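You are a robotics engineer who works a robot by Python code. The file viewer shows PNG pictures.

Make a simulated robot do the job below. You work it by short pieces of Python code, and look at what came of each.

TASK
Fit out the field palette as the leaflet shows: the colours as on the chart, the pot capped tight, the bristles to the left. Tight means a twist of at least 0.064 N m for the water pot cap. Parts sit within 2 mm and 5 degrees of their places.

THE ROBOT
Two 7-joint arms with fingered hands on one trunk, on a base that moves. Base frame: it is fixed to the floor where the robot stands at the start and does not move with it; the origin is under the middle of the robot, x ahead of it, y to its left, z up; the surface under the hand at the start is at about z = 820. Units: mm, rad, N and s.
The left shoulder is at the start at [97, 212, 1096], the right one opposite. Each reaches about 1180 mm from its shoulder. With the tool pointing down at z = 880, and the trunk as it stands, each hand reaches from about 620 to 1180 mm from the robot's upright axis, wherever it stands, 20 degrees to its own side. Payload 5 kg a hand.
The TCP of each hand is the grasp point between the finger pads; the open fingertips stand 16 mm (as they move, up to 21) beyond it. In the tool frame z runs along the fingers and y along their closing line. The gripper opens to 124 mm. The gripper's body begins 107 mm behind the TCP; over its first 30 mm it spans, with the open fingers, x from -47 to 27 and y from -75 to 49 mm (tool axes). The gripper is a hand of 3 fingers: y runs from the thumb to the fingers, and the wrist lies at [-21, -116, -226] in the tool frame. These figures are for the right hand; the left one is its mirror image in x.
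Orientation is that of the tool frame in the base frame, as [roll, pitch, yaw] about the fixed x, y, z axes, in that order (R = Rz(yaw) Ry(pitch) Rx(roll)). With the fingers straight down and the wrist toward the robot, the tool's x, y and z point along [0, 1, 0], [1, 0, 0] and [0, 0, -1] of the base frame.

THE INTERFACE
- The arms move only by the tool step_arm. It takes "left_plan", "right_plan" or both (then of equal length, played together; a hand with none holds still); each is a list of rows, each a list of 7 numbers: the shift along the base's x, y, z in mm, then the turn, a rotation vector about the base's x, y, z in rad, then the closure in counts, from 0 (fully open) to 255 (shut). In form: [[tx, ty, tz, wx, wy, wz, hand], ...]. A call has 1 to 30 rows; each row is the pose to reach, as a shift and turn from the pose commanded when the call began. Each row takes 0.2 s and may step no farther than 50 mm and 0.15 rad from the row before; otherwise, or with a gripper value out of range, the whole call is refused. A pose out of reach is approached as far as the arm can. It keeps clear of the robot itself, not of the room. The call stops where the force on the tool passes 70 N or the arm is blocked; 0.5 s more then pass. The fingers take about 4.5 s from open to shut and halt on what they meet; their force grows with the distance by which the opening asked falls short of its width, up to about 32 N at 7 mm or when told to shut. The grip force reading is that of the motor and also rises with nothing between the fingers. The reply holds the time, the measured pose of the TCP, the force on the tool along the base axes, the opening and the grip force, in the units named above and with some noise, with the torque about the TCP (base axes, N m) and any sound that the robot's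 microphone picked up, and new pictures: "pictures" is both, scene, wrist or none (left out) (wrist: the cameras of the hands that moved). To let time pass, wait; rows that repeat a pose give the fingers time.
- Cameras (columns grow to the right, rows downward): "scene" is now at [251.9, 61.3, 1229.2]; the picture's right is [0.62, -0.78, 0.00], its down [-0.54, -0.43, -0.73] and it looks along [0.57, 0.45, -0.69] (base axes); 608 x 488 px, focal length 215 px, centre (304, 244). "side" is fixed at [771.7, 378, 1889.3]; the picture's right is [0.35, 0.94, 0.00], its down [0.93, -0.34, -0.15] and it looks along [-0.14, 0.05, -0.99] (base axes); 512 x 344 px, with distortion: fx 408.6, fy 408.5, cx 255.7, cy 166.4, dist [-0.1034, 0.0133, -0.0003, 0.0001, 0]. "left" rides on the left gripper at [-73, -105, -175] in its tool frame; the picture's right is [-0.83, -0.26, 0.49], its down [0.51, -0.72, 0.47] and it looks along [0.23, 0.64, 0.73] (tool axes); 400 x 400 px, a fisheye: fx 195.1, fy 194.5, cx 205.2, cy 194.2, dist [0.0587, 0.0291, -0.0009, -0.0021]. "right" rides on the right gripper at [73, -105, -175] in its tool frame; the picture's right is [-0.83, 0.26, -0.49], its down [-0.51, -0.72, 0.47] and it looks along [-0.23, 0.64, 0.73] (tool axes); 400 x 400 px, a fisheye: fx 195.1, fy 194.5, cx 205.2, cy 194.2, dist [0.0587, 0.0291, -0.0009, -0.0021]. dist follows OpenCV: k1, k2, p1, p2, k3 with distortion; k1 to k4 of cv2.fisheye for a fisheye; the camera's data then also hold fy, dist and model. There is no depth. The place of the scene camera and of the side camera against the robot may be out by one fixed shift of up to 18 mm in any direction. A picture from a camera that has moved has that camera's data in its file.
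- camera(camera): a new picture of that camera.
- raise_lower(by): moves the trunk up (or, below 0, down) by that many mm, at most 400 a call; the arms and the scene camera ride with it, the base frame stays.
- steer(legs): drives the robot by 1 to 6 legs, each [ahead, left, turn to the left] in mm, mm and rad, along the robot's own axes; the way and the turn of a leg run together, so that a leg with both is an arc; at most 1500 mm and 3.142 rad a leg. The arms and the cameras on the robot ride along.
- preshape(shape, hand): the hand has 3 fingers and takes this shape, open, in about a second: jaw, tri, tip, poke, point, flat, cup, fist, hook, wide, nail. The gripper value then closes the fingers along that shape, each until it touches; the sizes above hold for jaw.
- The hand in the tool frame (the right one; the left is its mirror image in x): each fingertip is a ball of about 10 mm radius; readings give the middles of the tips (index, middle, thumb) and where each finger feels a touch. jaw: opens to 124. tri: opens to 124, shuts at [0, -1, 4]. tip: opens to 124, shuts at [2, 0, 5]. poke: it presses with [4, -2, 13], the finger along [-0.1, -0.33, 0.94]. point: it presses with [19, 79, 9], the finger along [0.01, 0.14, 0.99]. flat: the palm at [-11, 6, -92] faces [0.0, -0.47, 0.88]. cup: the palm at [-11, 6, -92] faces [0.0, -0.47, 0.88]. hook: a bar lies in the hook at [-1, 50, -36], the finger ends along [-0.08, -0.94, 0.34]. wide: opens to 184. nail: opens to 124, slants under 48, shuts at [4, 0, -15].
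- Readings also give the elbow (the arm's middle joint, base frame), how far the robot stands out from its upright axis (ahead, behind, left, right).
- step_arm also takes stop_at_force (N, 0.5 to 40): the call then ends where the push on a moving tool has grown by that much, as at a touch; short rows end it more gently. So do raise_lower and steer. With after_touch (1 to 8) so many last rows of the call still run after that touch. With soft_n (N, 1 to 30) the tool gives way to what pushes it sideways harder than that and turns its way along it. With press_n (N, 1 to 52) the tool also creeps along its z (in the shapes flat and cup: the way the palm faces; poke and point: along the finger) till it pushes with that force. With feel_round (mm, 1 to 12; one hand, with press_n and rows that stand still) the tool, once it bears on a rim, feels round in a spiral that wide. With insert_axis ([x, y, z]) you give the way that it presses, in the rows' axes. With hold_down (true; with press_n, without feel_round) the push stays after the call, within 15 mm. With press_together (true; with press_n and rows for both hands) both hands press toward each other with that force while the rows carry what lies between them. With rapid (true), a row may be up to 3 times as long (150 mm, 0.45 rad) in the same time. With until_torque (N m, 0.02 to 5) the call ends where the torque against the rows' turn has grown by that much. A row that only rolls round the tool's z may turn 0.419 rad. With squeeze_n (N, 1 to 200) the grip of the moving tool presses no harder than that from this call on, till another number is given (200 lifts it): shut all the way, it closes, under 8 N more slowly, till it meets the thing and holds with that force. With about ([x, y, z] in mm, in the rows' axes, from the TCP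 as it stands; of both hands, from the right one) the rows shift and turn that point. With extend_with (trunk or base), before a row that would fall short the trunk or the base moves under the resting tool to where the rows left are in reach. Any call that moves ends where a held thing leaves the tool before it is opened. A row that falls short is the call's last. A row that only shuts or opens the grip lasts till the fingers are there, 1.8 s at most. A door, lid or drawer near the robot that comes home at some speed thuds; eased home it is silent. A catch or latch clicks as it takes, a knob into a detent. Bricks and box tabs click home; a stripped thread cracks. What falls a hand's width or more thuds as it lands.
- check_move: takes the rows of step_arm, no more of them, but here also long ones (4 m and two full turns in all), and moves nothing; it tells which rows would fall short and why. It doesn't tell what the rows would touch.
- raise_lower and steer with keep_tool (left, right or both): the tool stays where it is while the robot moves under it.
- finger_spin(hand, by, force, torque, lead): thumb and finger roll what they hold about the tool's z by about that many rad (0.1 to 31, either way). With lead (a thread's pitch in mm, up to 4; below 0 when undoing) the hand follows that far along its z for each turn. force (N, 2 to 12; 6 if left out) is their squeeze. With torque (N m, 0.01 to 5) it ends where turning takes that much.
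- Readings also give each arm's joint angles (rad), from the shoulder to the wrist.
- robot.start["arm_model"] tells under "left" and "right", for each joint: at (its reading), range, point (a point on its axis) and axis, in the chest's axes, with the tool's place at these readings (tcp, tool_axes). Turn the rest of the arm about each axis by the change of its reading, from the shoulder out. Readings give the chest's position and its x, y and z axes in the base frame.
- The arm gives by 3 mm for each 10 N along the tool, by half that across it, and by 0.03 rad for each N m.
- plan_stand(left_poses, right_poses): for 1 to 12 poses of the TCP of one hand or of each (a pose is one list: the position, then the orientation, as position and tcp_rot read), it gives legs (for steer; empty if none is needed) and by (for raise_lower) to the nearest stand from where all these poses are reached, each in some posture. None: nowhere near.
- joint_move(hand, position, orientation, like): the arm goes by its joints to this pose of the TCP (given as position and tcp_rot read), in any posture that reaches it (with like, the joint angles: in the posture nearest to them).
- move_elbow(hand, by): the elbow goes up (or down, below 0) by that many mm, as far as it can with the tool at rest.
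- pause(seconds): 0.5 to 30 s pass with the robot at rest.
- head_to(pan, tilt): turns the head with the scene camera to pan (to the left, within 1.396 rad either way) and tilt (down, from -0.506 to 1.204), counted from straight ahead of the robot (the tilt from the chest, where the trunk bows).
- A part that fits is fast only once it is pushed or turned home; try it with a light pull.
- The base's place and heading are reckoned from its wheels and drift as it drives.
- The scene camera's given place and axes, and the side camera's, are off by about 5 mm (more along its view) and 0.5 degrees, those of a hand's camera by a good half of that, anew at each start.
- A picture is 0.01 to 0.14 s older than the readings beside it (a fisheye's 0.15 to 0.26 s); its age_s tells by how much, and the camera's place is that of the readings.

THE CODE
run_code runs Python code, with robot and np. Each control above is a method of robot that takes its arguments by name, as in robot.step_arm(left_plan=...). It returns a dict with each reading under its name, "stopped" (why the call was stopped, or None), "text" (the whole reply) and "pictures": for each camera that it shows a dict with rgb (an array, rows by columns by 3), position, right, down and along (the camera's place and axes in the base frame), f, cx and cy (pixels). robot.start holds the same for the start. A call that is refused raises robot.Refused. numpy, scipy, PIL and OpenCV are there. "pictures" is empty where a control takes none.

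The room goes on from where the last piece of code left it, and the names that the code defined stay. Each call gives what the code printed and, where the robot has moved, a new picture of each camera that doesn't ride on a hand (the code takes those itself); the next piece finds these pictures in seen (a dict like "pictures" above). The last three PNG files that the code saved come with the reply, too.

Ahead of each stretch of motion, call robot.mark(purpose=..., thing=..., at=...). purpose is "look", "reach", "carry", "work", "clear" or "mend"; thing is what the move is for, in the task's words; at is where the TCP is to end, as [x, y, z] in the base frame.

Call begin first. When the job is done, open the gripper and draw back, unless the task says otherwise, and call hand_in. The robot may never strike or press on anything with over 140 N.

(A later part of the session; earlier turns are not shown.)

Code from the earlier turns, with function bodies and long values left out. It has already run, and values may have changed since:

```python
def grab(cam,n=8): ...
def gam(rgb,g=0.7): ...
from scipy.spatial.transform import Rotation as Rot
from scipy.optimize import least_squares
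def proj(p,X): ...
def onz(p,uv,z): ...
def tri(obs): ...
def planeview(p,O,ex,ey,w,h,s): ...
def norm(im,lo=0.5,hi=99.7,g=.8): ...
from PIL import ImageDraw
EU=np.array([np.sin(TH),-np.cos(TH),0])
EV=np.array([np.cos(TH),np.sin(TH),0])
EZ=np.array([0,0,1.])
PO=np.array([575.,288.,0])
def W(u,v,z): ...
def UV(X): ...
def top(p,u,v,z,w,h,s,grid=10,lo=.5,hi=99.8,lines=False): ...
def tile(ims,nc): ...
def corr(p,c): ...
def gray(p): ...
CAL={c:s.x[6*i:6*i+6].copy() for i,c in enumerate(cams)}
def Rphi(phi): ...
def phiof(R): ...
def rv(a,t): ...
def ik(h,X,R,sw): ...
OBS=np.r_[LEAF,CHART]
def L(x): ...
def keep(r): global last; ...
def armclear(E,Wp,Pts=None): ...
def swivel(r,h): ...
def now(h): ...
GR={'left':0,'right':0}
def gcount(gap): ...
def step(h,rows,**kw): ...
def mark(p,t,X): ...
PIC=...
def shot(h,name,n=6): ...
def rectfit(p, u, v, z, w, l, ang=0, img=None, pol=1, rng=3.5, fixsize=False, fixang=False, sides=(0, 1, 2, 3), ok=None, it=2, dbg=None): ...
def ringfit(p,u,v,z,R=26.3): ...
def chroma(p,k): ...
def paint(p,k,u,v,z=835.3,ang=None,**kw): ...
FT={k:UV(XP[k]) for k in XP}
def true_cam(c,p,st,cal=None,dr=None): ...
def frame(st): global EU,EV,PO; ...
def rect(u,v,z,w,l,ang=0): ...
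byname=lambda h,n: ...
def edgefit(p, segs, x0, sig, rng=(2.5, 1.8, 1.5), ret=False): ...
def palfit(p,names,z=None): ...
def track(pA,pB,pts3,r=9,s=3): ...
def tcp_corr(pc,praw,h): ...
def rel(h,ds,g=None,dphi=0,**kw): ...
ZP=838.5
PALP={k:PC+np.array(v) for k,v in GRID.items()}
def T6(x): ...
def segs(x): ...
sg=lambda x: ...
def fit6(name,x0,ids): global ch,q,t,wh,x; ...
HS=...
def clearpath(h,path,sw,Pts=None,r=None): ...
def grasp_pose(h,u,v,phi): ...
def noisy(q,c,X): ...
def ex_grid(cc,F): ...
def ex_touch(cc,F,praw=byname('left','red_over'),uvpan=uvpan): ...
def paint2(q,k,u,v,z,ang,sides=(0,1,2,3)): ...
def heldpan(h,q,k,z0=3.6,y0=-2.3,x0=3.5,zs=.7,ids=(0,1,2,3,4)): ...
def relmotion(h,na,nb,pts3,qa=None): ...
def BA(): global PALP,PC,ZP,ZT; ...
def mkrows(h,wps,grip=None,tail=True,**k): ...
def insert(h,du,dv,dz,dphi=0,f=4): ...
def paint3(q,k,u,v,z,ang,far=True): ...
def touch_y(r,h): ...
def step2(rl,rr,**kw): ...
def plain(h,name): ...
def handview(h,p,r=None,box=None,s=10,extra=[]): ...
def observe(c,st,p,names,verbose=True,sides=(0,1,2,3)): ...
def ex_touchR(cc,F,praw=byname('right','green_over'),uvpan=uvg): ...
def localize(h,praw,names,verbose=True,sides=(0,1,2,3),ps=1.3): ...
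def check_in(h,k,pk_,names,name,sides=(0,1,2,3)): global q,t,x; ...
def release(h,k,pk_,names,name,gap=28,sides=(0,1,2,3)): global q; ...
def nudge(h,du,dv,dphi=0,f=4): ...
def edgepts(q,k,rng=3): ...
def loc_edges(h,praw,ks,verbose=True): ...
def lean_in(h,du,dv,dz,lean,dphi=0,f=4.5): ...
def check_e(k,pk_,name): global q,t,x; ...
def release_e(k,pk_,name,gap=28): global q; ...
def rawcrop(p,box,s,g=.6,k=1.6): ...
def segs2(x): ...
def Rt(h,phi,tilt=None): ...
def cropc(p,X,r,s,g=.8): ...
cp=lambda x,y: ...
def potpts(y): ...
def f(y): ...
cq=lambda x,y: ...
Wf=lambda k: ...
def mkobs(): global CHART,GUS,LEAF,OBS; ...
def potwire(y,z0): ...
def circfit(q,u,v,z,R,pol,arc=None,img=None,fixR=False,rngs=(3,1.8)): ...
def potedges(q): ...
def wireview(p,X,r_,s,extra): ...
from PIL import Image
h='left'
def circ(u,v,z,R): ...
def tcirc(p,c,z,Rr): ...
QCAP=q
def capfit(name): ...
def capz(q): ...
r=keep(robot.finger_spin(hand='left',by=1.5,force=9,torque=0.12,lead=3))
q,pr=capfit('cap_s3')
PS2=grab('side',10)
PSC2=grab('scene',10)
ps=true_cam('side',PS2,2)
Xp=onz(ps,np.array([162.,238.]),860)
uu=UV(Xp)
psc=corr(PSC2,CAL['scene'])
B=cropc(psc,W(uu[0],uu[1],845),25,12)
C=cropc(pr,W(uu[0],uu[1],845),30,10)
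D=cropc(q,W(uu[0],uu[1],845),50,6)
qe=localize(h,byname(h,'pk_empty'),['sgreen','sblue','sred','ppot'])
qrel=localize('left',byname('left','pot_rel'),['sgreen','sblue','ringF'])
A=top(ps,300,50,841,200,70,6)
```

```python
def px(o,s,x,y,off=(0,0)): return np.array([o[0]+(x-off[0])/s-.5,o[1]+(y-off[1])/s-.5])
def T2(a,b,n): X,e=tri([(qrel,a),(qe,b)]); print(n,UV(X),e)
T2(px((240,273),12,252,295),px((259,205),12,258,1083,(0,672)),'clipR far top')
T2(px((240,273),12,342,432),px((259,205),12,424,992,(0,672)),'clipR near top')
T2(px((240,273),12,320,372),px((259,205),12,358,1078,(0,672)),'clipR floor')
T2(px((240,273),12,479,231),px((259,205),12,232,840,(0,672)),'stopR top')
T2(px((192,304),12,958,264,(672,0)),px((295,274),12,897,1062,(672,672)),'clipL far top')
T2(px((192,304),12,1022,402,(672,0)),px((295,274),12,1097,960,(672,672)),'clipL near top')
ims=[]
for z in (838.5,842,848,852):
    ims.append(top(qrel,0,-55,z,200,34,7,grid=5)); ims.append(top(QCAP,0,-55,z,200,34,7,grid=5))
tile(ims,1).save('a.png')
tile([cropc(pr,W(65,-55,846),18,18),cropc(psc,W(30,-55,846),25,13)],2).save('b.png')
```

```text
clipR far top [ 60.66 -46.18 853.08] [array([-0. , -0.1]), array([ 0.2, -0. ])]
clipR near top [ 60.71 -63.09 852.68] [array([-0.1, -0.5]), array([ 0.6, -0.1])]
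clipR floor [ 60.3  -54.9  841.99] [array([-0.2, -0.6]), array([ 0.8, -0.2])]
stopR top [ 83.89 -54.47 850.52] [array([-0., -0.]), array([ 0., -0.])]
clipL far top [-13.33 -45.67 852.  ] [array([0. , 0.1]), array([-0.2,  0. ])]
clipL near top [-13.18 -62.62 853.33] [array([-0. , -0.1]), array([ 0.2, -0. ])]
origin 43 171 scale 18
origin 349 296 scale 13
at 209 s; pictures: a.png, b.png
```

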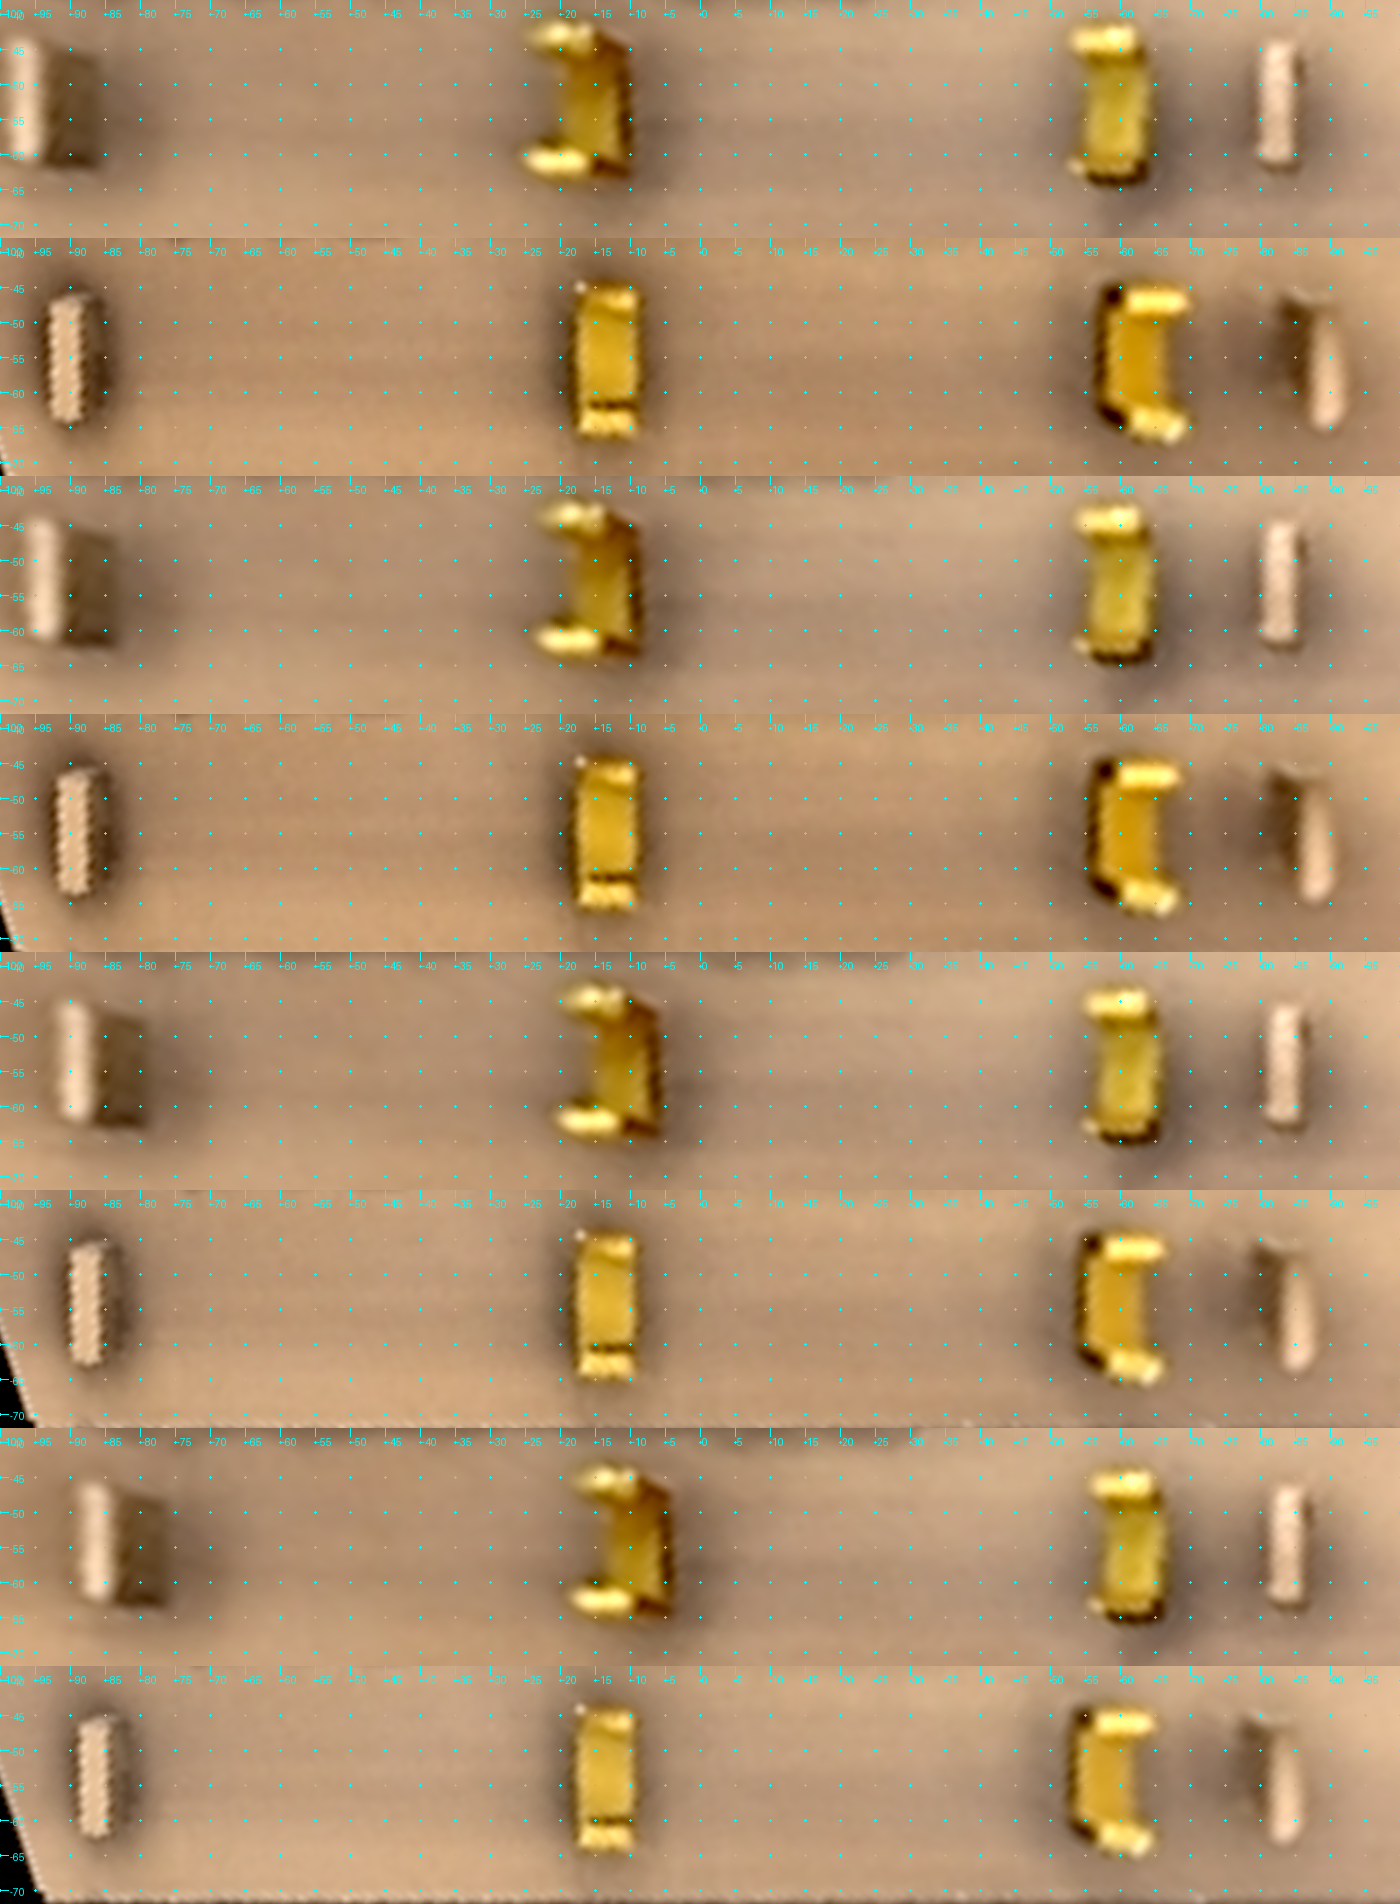

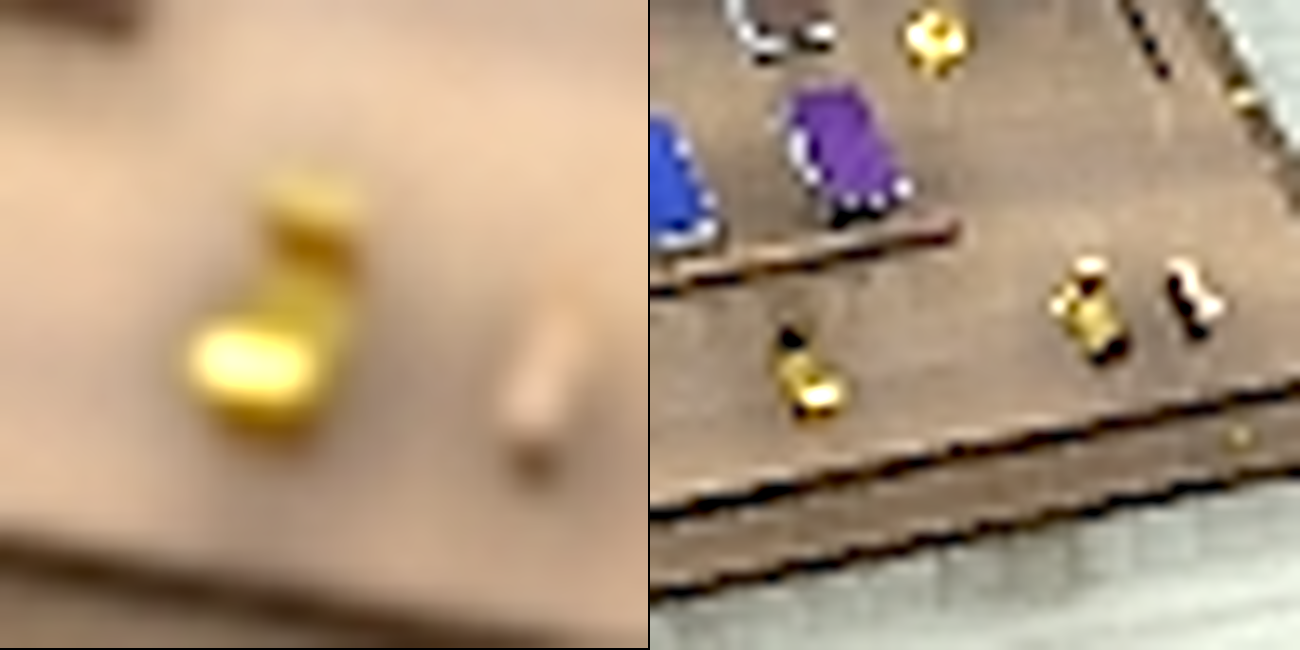

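```python
h='right'
mark('reach','brush',W(319,50,846))
rows,path=mkrows(h,[(W(316,44,876),92.5)],gcount(30))
print(swivel(last,h)); o=clearpath(h,path,swivel(last,h)[1]); t=robot.check_move(right_plan=rows)['text']; print(t); assert 'every row' in t
r=step(h,rows); print(r['right_joint angles'])
shot(h,'br_pre',8); p=plain(h,'br_pre')
Image.fromarray(gam(p['rgb'])).resize((800,800),Image.LANCZOS).save('a.png')
tile([top(p,300,50,840.5,200,60,6),top(qrel,300,50,840.5,200,60,6)],1).save('b.png')
top(p,191,72,856.3,70,70,9,grid=5).save('c.png'); print(UV(p['position']),UV(qrel['position']))
```

```text
(np.float64(6.361412630899554), 80)
8 rows; min hand clr, arm clr, joint margin, elbow z: [  79.  277.   50. 1166.] [7 7 0 7]
every row is in reach
right fingertips at the last pose, as now bent (base frame): [[757.0, 26.0, 871.0], [767.0, 4.0, 871.0], [713.0, -4.0, 871.0]]
t=211.1 stop=None uv=[316.44  44.89 875.94] phi=92.35 tilt=[-0.83 14.1 ] F=[0.0, -1.1, -0.5] T=[0.01, -0.01, -0.03] gap=30.5 gf=0.2 tips=[[8.1, 25.4, 5.0], [-15.6, 25.8, 4.9], [0.2, -25.5, 3.7]] elbow=[ 264.53 -505.54 1146.2 ]
    right joints allow a turn about the tool's z of : [3.142, -1.396]
[1.466, 0.511, -1.321, 1.295, 1.332, -0.846, -0.208]
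[ 245.95  -65.1  1047.91] [ 110.88  -92.53 1112.  ]
at 211 s; pictures: scene, side, a.png, b.png, c.png
```

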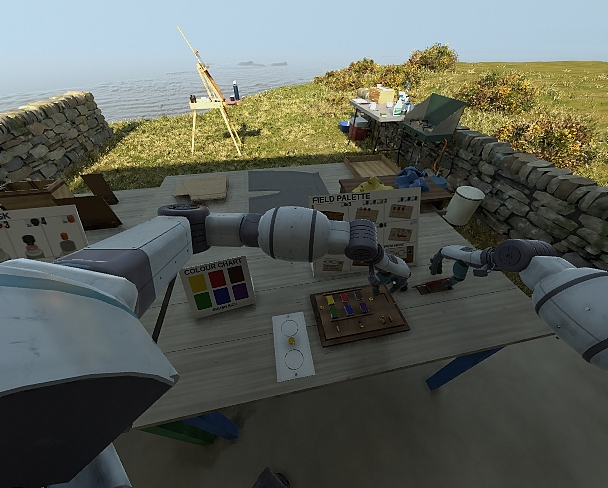

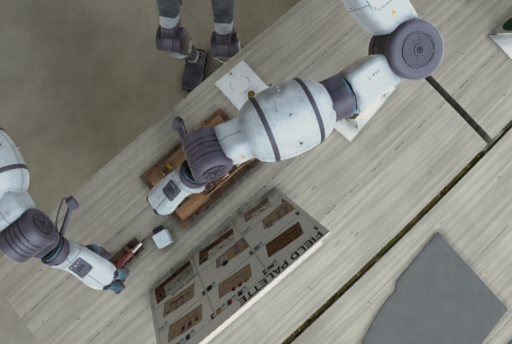

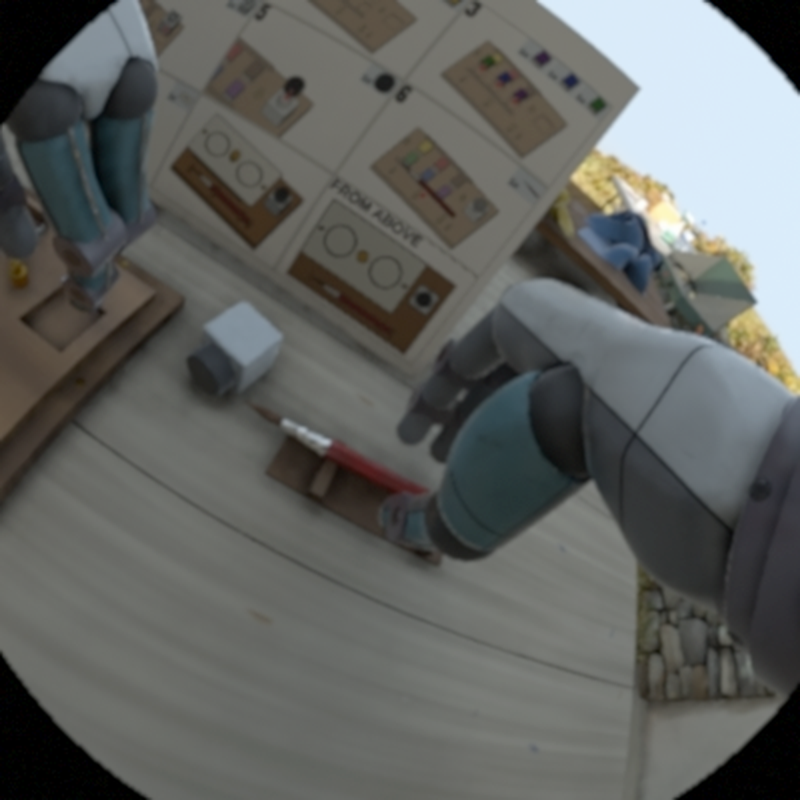

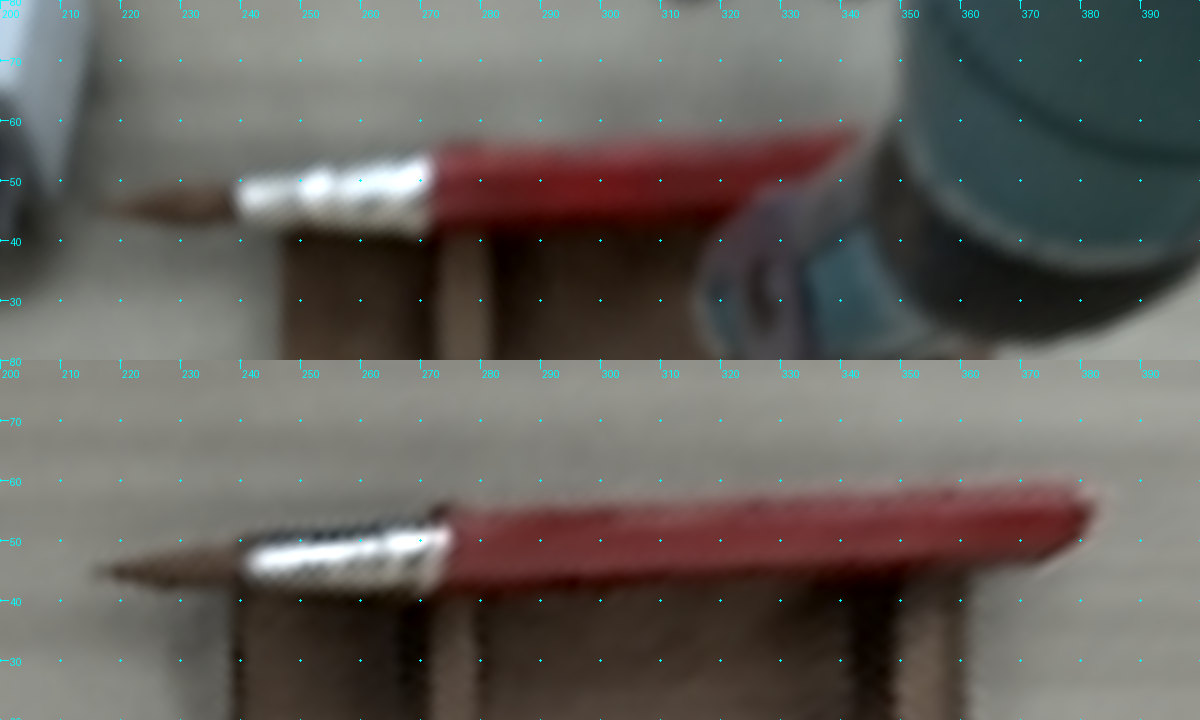

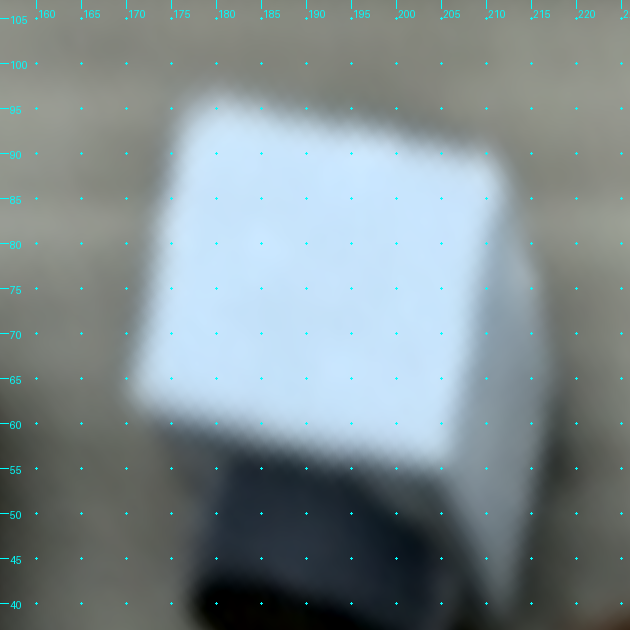

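```python
PBR=p
R=Rt(h,92.4); T=W(318.3,50.4,846.2)-R@np.array([0,-.5,0])
rows,path=mkrows(h,[(T+[0,0,14],92.4),(T,92.4)],gcount(24),vmax=16,blend=12)
r=step(h,rows,stop_at_force=3)
assert r['stopped'] is None
r=rel(h,[(0,0,0)],g=255,squeeze_n=7)
shot(h,'br_grip',8); p=plain(h,'br_grip')
handview(h,p,box=(130,180,240,280),s=9).save('a.png')
top(p,300,50,841,200,60,6).save('b.png')
```

```text
t=213.0 stop=None uv=[317.57  49.38 844.94] phi=92.34 tilt=[-0.84 14.71] F=[0.6, 0.0, 0.4] T=[0.0, 0.0, -0.02] gap=24.0 gf=0.1 tips=[[7.7, 22.1, 5.5], [-15.8, 21.8, 4.8], [-0.6, -23.0, 3.5]] elbow=[ 250.7  -495.93 1128.1 ]
    right joints allow a turn about the tool's z of : [2.967, -1.222]
t=214.6 stop=None uv=[317.31  50.56 846.07] phi=92.28 tilt=[-1.99 15.7 ] F=[-0.4, 0.3, 1.6] T=[-0.02, -0.02, -0.01] gap=7.8 gf=7.4 tips=[[9.1, 11.1, 4.9], [-15.3, 12.7, 4.5], [-0.2, -16.5, 2.4]] elbow=[ 250.7  -495.93 1128.1 ]
    left_mean force : [-0.16, 0.04, 0.2]
    right_mean force : [0.28, 0.12, 0.64]
    right_touch : [[8.5, 4.2, 7.4], [-14.9, 4.7, 6.8], [1.5, -7.8, 4.9]]
    right joints allow a turn about the tool's z of : [2.967, -1.222]
at 215 s; pictures: scene, side, a.png, b.png
```

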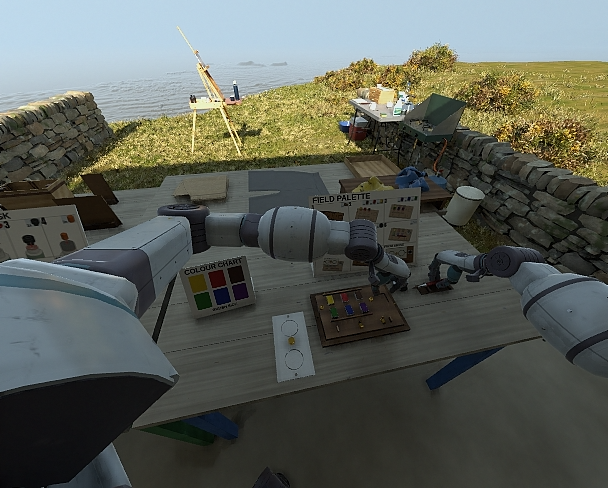

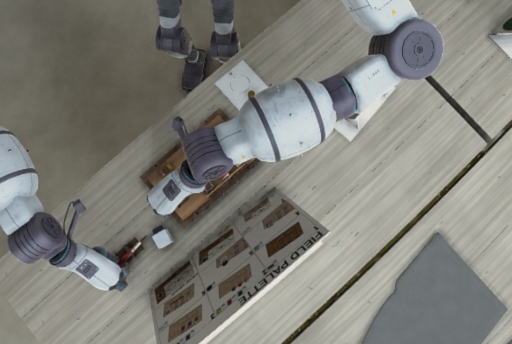

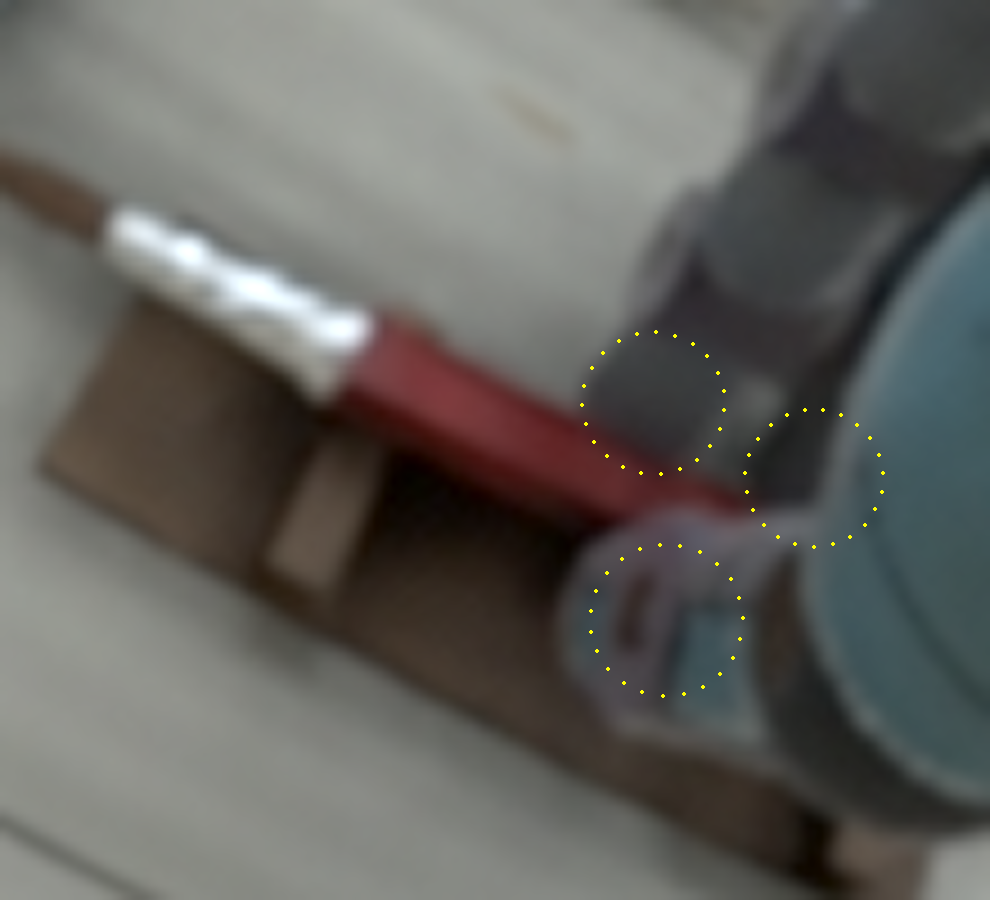

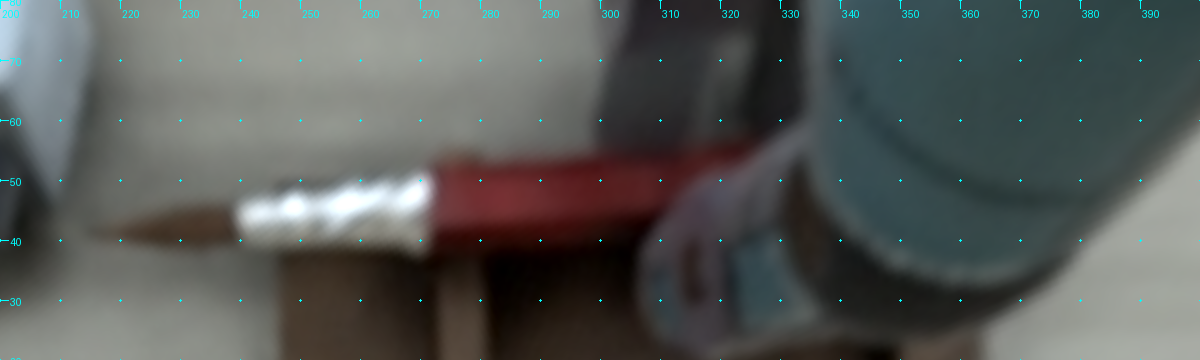

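```python
def RL(phi,th,tilt=-1.): return Rphi(phi)@rv([0,1,0],np.radians(th))@rv([1,0,0],np.radians(tilt))
def eul(R):
    s=least_squares(lambda a:Rot.from_matrix(RL(*a).T@R).as_rotvec(),[phiof(R),0,0]); return s.x
def mk2(h,wps,grip=None,vmax=40,wmax=.13,blend=40,gfrac=(0,1),start=None,n=None):
    X0,R0=start or now(h); k_=vmax/wmax*np.pi/180
    Q=np.array([np.r_[X0,eul(R0)*k_]]+[np.r_[w[0],np.array([w[1],w[2],w[3] if len(w)>3 else -1.])*k_] for w in wps])
    dist=lambda D:np.r_[0,np.cumsum(np.maximum(np.linalg.norm(np.diff(D[:,:3],axis=0),axis=1),np.linalg.norm(np.diff(D[:,3:],axis=0),axis=1))+1e-9)]
    s=dist(Q); ss=np.linspace(0,s[-1],600); D=np.stack([np.interp(ss,s,Q[:,i]) for i in range(6)],1); k=int(min(blend/2/s[-1]*600,290))
    if k>0 and len(wps)>1:
        E=np.r_[2*D[0]-D[k:0:-1],D,2*D[-1]-D[-2:-k-2:-1]]; D=np.stack([np.convolve(E[:,i],np.ones(2*k+1)/(2*k+1),'valid') for i in range(6)],1)
    ss=dist(D); n=n or 2
    while True:
        i=np.arange(n); v=np.minimum(1,np.minimum(i+.7,n-i-.4)/2.6)
        if v.sum()*vmax>=ss[-1]: break
        n+=1
    f=np.cumsum(v)/v.sum(); f=np.r_[f[:-1],1-min(.12*(1-f[-2]),.5/ss[-1]),1]; rows=[];path=[]; g0=GR[h]; g1=g0 if grip is None else grip
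    for j,a in enumerate(f):
        q=np.array([np.interp(a*ss[-1],ss,D[:,i]) for i in range(6)]); R=RL(*(q[3:]/k_)); g=g0+(g1-g0)*np.clip(((j+1)/n-gfrac[0])/(gfrac[1]-gfrac[0]),0,1)
        rows.append(L(np.r_[q[:3]-X0,Rot.from_matrix(R@R0.T).as_rotvec(),g])); path.append((q[:3],R))
    return rows,path
LOW=np.array([W(u,v,820.3) for u in range(-150,330,10) for v in range(-170,160,10)]+[W(u,v,838.5) for u in np.arange(-122.5,123,7) for v in np.arange(-73,74,7.3)]+[W(u,v,853) for u in (-13,60.6,84) for v in (-46,-54,-63)]+[W(54.5,24,857),W(-116.5,24,857)]+[W(u,v,848.5) for u in range(-100,39,6) for v in (-25,0,46,70)])
c=np.array(last['chest position']); Rc=np.array(last['chest axes']).T
def test(X,phi,th,sws=(60,80,100)):
    R=RL(phi,th); Hc=X+HS[:,:3]@R.T; out=[]
    for P_ in (OBS,LOW): d=np.linalg.norm(Hc[:,None]-P_[None],axis=2).min(1)-HS[:,3]; out.append((int(d.min()),int(d.argmin())))
    for sw in sws:
        s=ik('left',Rc.T@(X-c),Rc.T@R,np.radians(sw)); out.append((sw,round(float(s[3]),2),int(armclear(c+Rc@s[1],c+Rc@s[2],np.r_[OBS,LOW])),s[0][4:].round(1).tolist()) if s else None)
    print(phi,th,out)
for th in (40,50,55,60): test(W(190,70,841),-11.5,th)
for phi in (0,90):
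    for th in (-50,-40,-35,-30): test(W(93.6,24,861),phi,th)
pt=rectfit(PBR,191.3,75.3,856.3,35.5,34.5,-11.5,pol=-1); print(pt); print(rectfit(p,191.3,75.3,856.3,35.5,34.5,-11.5,pol=-1))
```

```text
-11.5 40 [(65, 0), (1, 4), (60, 0.72, 52, [0.2, -1.0, 0.1]), (80, 0.72, 106, [0.2, -1.0, 0.4]), (100, 0.59, 119, [0.2, -0.9, 0.7])]
-11.5 50 [(65, 0), (0, 4), (60, 0.71, 54, [-0.1, -1.1, 0.1]), (80, 0.71, 94, [-0.0, -1.1, 0.4]), (100, 0.55, 94, [0.0, -1.1, 0.8])]
-11.5 55 [(65, 0), (0, 4), (60, 0.71, 56, [-0.2, -1.1, 0.1]), (80, 0.71, 80, [-0.1, -1.1, 0.5]), (100, 0.53, 80, [-0.0, -1.1, 0.8])]
-11.5 60 [(65, 0), (0, 4), (60, 0.72, 57, [-0.3, -1.1, 0.2]), (80, 0.72, 67, [-0.2, -1.2, 0.5]), (100, 0.51, 67, [-0.1, -1.2, 0.8])]
0 -50 [(11, 14), (-2, 0), (60, 0.91, -14, [1.8, -1.1, -0.2]), (80, 0.73, -14, [2.1, -0.9, -0.3]), (100, 0.31, -14, [2.6, -0.7, -0.5])]
0 -40 [(41, 14), (-2, 0), (60, 0.94, 21, [1.6, -1.1, -0.1]), (80, 0.94, 21, [1.9, -0.8, -0.2]), (100, 0.55, 21, [2.3, -0.6, -0.4])]
0 -35 [(56, 14), (-2, 0), (60, 0.89, 39, [1.5, -1.0, -0.1]), (80, 0.89, 40, [1.8, -0.8, -0.1]), (100, 0.71, 40, [2.2, -0.5, -0.3])]
0 -30 [(72, 14), (-2, 0), (60, 0.84, 38, [1.4, -1.0, -0.0]), (80, 0.84, 60, [1.7, -0.8, -0.0]), (100, 0.82, 60, [2.0, -0.5, -0.1])]
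90 -50 [(86, 7), (-1, 5), (60, 0.42, 42, [-0.2, -1.3, 2.5]), (80, 0.22, 79, [-0.2, -1.4, 2.8]), (100, -0.1, 96, [-0.1, -1.4, 3.1])]
90 -40 [(89, 7), (0, 5), (60, 0.42, 39, [-0.1, -1.4, 2.3]), (80, 0.36, 94, [0.0, -1.4, 2.6]), (100, 0.05, 121, [0.2, -1.4, 3.0])]
90 -35 [(90, 7), (0, 5), (60, 0.43, 40, [-0.0, -1.5, 2.3]), (80, 0.43, 102, [0.1, -1.5, 2.6]), (100, 0.12, 130, [0.3, -1.4, 2.9])]
90 -30 [(91, 7), (1, 5), (60, 0.42, 41, [0.1, -1.6, 2.2]), (80, 0.44, 109, [0.2, -1.5, 2.5]), (100, 0.19, 140, [0.4, -1.4, 2.8])]
(array([191.18,  75.41, -11.35,  35.69,  35.36]), 0.18297089871253647)
(array([190.86,  75.64, -11.72,  36.1 ,  34.99]), 0.16269006533537578)
at 215 s; pictures: none, as the robot has not moved
```

```python
h='right'; PBG=p
mark('carry','brush',W(300,-54,850))
X0,_=now(h)
rows,path=mkrows(h,[(X0+[0,0,20],92.3),(W(308,-10,864),90),(W(300,-54,852),88.5)],vmax=22,blend=24)
rows=[[0,0,2,0,0,0,255]]+rows
r=step(h,rows)
shot(h,'br_wait',8); p=plain(h,'br_wait')
def toolview(p,x,y,z,w,hh,s):
    im=norm(planeview(p,p['X']+p['R']@np.array([x,y,z]),-p['R'][:,0],-p['R'][:,1],w,hh,s),.5,99.8); I=Image.fromarray(im); d=ImageDraw.Draw(I)
    for a in range(int(np.ceil((x-w/2)/10))*10,int(x+w/2)+1,10):
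        xx=(x+w/2-a)*s; d.text((xx+2,2),str(a),fill=(0,255,255))
        for b in range(int(np.ceil((y-hh/2)/5))*5,int(y+hh/2)+1,5):
            yy=(y+hh/2-b)*s; d.ellipse([xx-1,yy-1,xx+1,yy+1],fill=(0,255,255)); d.text((2,yy-4),str(b),fill=(0,255,255))
    return I
tile([toolview(q_,45,0,7,140,36,9) for q_ in (PBG,p)],1).save('a.png')
Image.fromarray(gam(p['rgb'])).resize((800,800),Image.LANCZOS).save('b.png')
```

```text
t=216.9 stop=None uv=[300.48 -56.67 850.95] phi=88.98 tilt=[-3.66 18.56] F=[0.3, 0.0, 0.0] T=[0.03, 0.0, 0.02] gap=7.1 gf=6.7 tips=[[9.1, 11.1, 4.9], [-14.6, 11.5, 5.5], [-0.2, -16.5, 2.4]] elbow=[ 269.96 -608.17 1137.4 ]
    right_touch : [[9.0, 2.5, 7.3], [-15.2, 3.8, 7.5], [1.6, -8.2, 5.5]]
    right joints allow a turn about the tool's z of : [2.967, -2.793]
at 217 s; pictures: scene, side, a.png, b.png
```

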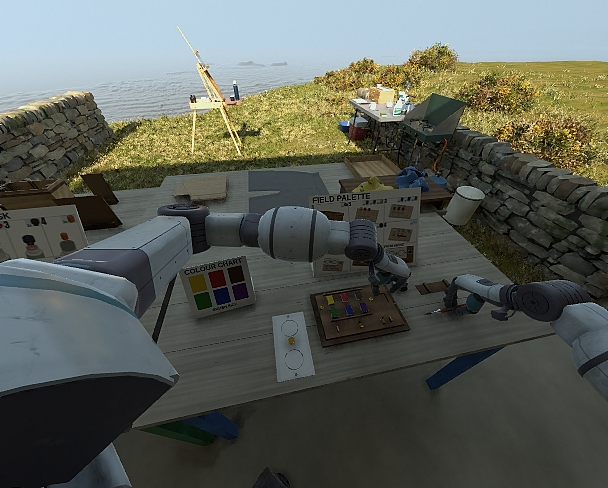

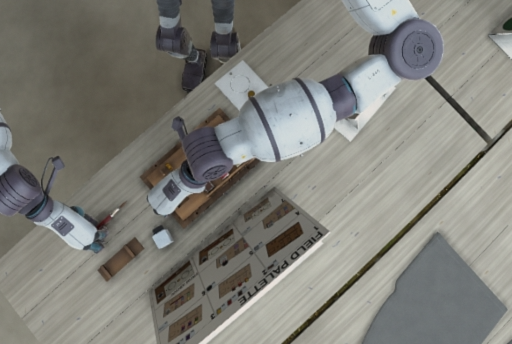

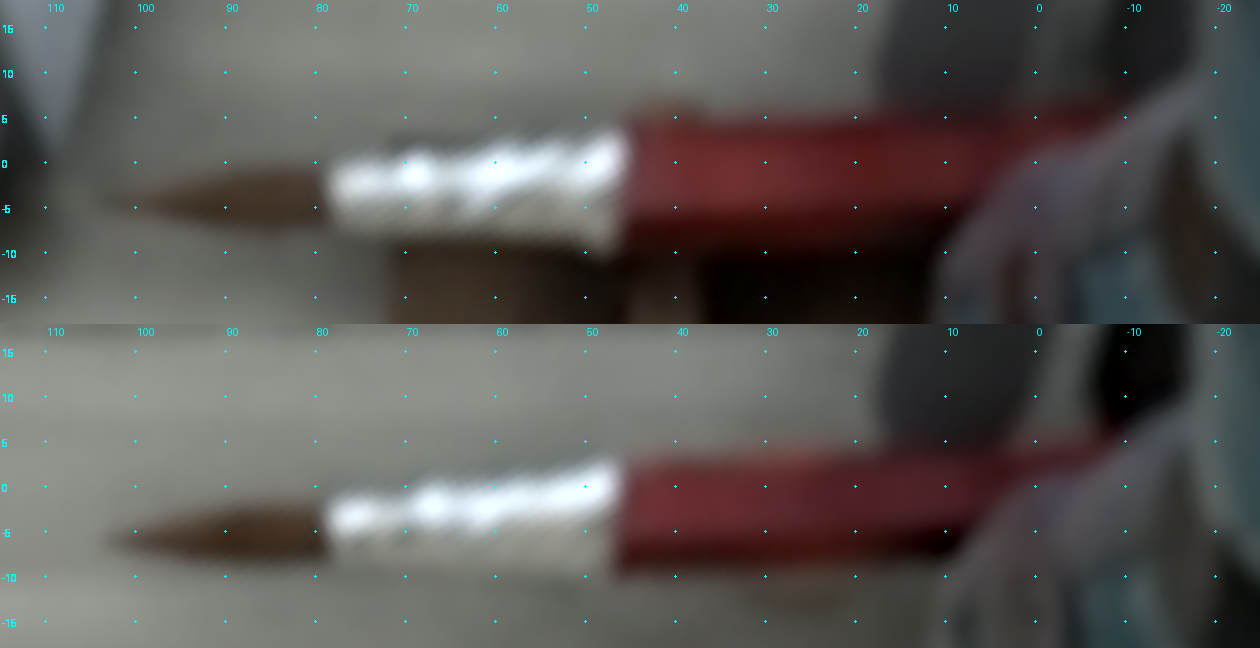

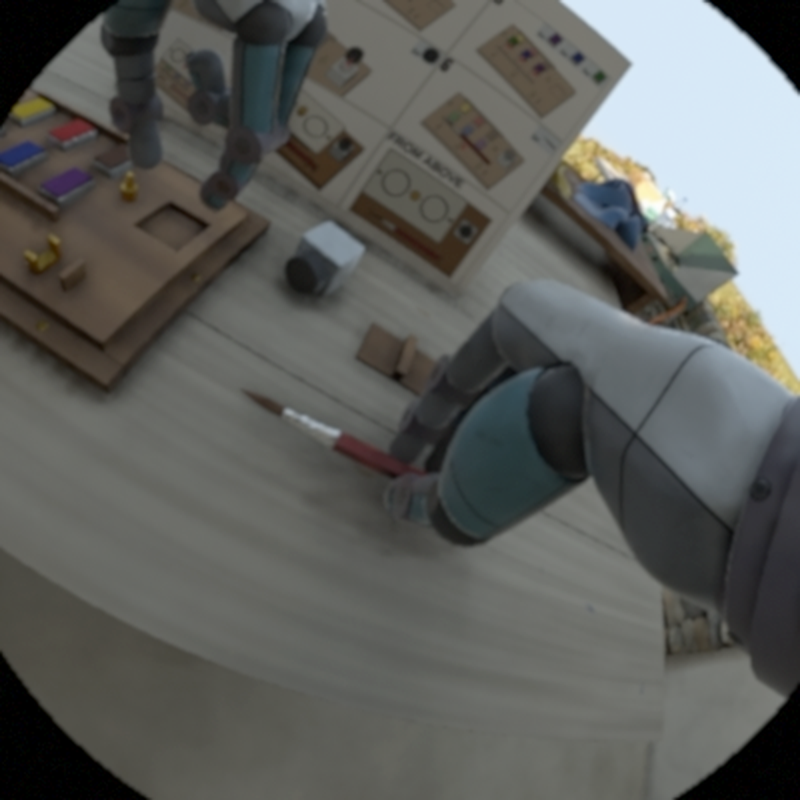

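```python
h='left'; PBW=p
an=np.radians(-11.5); ea=np.sin(an)*EU-np.cos(an)*EV; ew=np.cos(an)*EU+np.sin(an)*EV
Rg=RL(-11.5,50); Tg=W(191.0,75.5,838.9)+7.5*ea-Rg@np.array([0,-1,4.5]); print(UV(Tg))
mark('mend','water pot',Tg)
r=keep(robot.preshape(shape='jaw',hand='left')); GR[h]=0
rows,path=mk2(h,[(W(135,42,893),-6,24),(Tg+[0,0,40],-11.5,50)],gcount(52),gfrac=(0,.9),n=11,blend=80)
o=clearpath(h,path,78); o=clearpath(h,path,78,LOW); t=robot.check_move(left_plan=rows)['text']; print(t); assert 'every row' in t
r=step(h,rows); print(r['left_joint angles'],r['right_touch'])
shot(h,'pm_pre',8); p=plain(h,'pm_pre'); shot('right','pm_preR',8); pr=plain('right','pm_preR')
def potmodel(C,Rp,w=36,l=35):
    # Rp columns: two cross directions and the axis toward the cap
    sq=lambda a:[C+Rp@np.array([sx*w/2,sy*w/2,a]) for sx,sy in [(1,1),(-1,1),(-1,-1),(1,-1)]]
    ci=lambda a:[C+Rp@np.array([14.3*np.cos(t),14.3*np.sin(t),a]) for t in np.linspace(0,6.28,30)]
    return [(sq(-l/2),'lime'),(sq(l/2),'cyan'),(ci(l/2+16.8),'red')]+[([a,b],'yellow') for a,b in zip(sq(-l/2),sq(l/2))]
Rp0=np.stack([ew,np.cross(ea,ew),ea],1); Cp0=W(191,75.5,838.3)
tile([wireview(p,Cp0,45,8,potmodel(Cp0,Rp0)),wireview(pr,Cp0,36,10,potmodel(Cp0,Rp0))],2).save('a.png')
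```

```text
[189.72  64.58 841.8 ]
12 rows; min hand clr, arm clr, joint margin, elbow z: [  86.  107.   55. 1124.] [11 11  3 11]
12 rows; min hand clr, arm clr, joint margin, elbow z: [  14.  135.   55. 1124.] [ 0 11  3 11]
every row is in reach
left fingertips at the last pose, as now bent (base frame): [[718.0, 65.0, 874.0], [734.0, 67.0, 892.0], [698.0, 205.0, 880.0]]
t=220.8 stop=None uv=[189.54  63.7  881.45] phi=-12.21 tilt=[169.42 748.74] F=[-0.1, 0.7, 0.2] T=[-0.01, -0.01, -0.01] gap=50.2 gf=0.0 tips=[[-7.9, 34.9, 5.1], [15.5, 34.9, 4.6], [-0.3, -36.9, 4.0]] elbow=[-355.9   127.13 1096.3 ]
    right_touch : [[8.2, 3.9, 7.0], [-15.3, 4.3, 7.1], [1.3, -8.0, 5.2]]
    left joints allow a turn about the tool's z of : [2.443, -2.618]
[1.307, 0.628, -1.445, 1.869, 0.03, -1.126, 0.298] [[8.2, 3.9, 7.0], [-15.3, 4.3, 7.1], [1.3, -8.0, 5.2]]
at 221 s; pictures: scene, side, a.png
```

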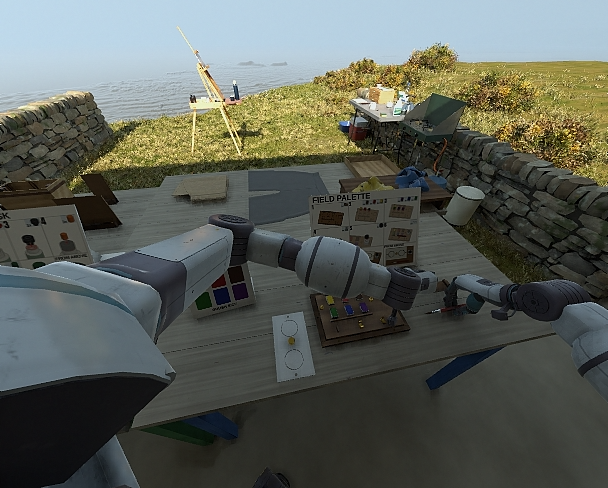

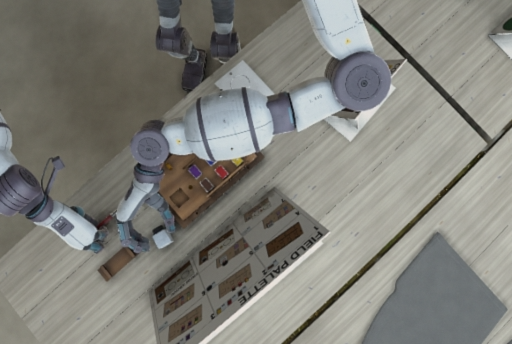

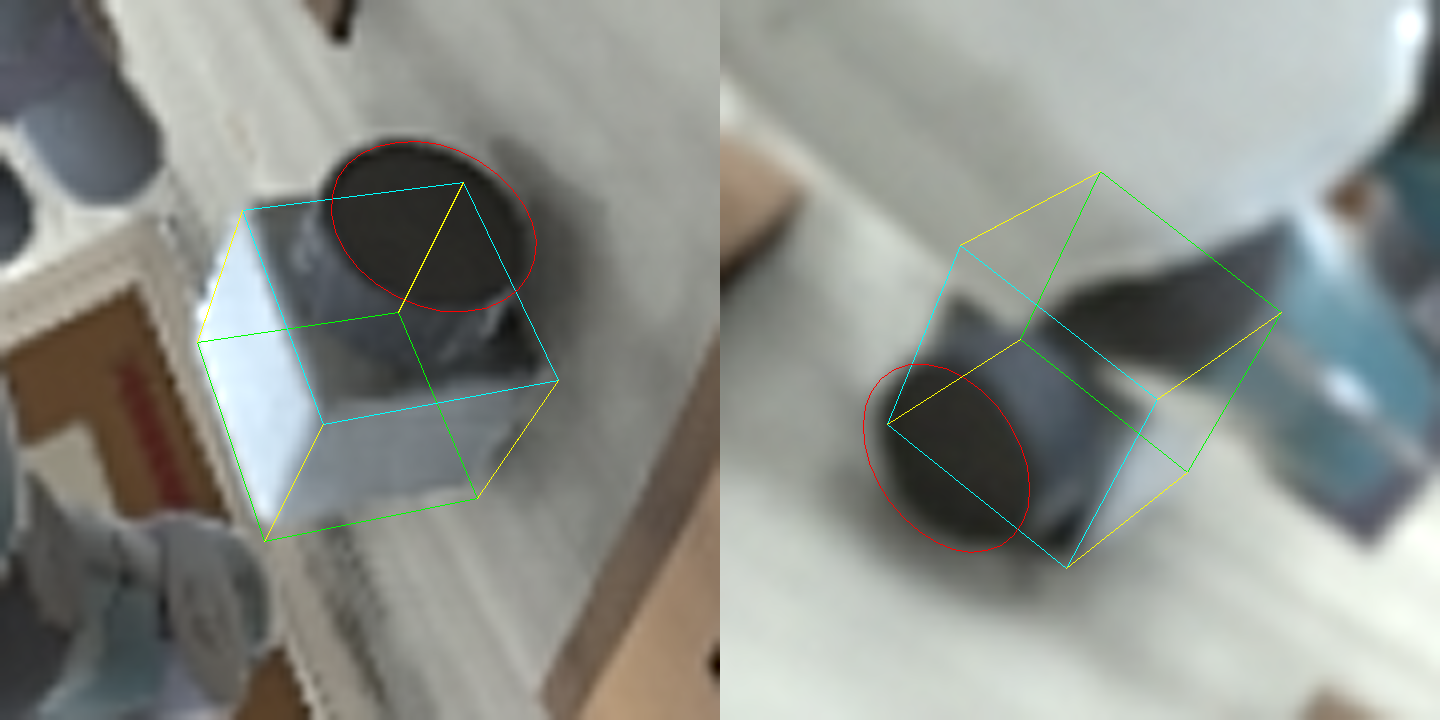

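```python
cc=proj(p,Cp0); o_=(int(round(cc[0]))-45,int(round(cc[1]))-45)
print(UV(PO+Rp0[:,1]))
up=np.sign(Rp0[2,1])
obs=[((1,up,1),(250,197)),((-1,up,1),(325,410)),((-1,up,-1),(266,526)),((-1,-up,-1),(477,484)),((-1,-up,1),(554,366)),((1,up,-1),(196,326))]
def f(y):
    Rr=rv(EZ,np.radians(y[3]))@Rp0
    return np.r_[np.concatenate([proj(p,Cp0+y[0]*ew+y[1]*ea+y[2]*EZ+Rr@(np.array(s)*[y[4]/2,y[4]/2,y[5]/2]))-px(o_,8,*u_) for s,u_ in obs])/.4,y[2]/1.,y[1]/1.5,(y[4]-36)/.7,(y[5]-35)/1]
s=least_squares(f,[0,0,0,0,36,35]); print(s.x,s.fun.round(1)); y=s.x
assert abs(y[0])<4 and abs(y[1])<3
Tg2=Tg+y[0]*ew+y[1]*ea+y[2]*EZ
rows,path=mk2(h,[(Tg2+[0,0,22],-11.5,50),(Tg2,-11.5,50)],gcount(47),vmax=16,blend=14)
r=step(h,rows,stop_at_force=3)
shot(h,'pm_low',8); p=plain(h,'pm_low')
Cp1=Cp0+y[0]*ew+y[1]*ea+y[2]*EZ
handview(h,p,extra=potmodel(Cp1,Rp0),box=(165,175,275,290),s=9).save('a.png')
```

```text
[0. 0. 1.]
[ 2.13  0.52 -0.69 -0.9  35.69 35.01] [-1.3  0.   0.1 -0.1 -0.5 -0.4 -0.6 -0.4  1.   0.4  1.   0.5 -0.7  0.3 -0.4  0. ]
t=223.0 stop=stopped in row 6 (right hand): the held thing left the tool; the commanded pose is now the measured one uv=[190.79  64.11 840.91] phi=-12.26 tilt=[169.88 747.35] F=[0.2, 0.2, 0.0] T=[0.02, -0.01, -0.02] gap=46.7 gf=0.1 tips=[[-7.8, 32.4, 4.9], [14.9, 33.2, 4.7], [0.2, -35.4, 3.8]] elbow=[-350.11  118.15 1077.3 ]
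    left joints allow a turn about the tool's z of : [2.269, -2.967]
    stopped in row 6 (right hand) : the held thing left the tool; the commanded pose is now the measured one
at 223 s; pictures: scene, side, a.png
```

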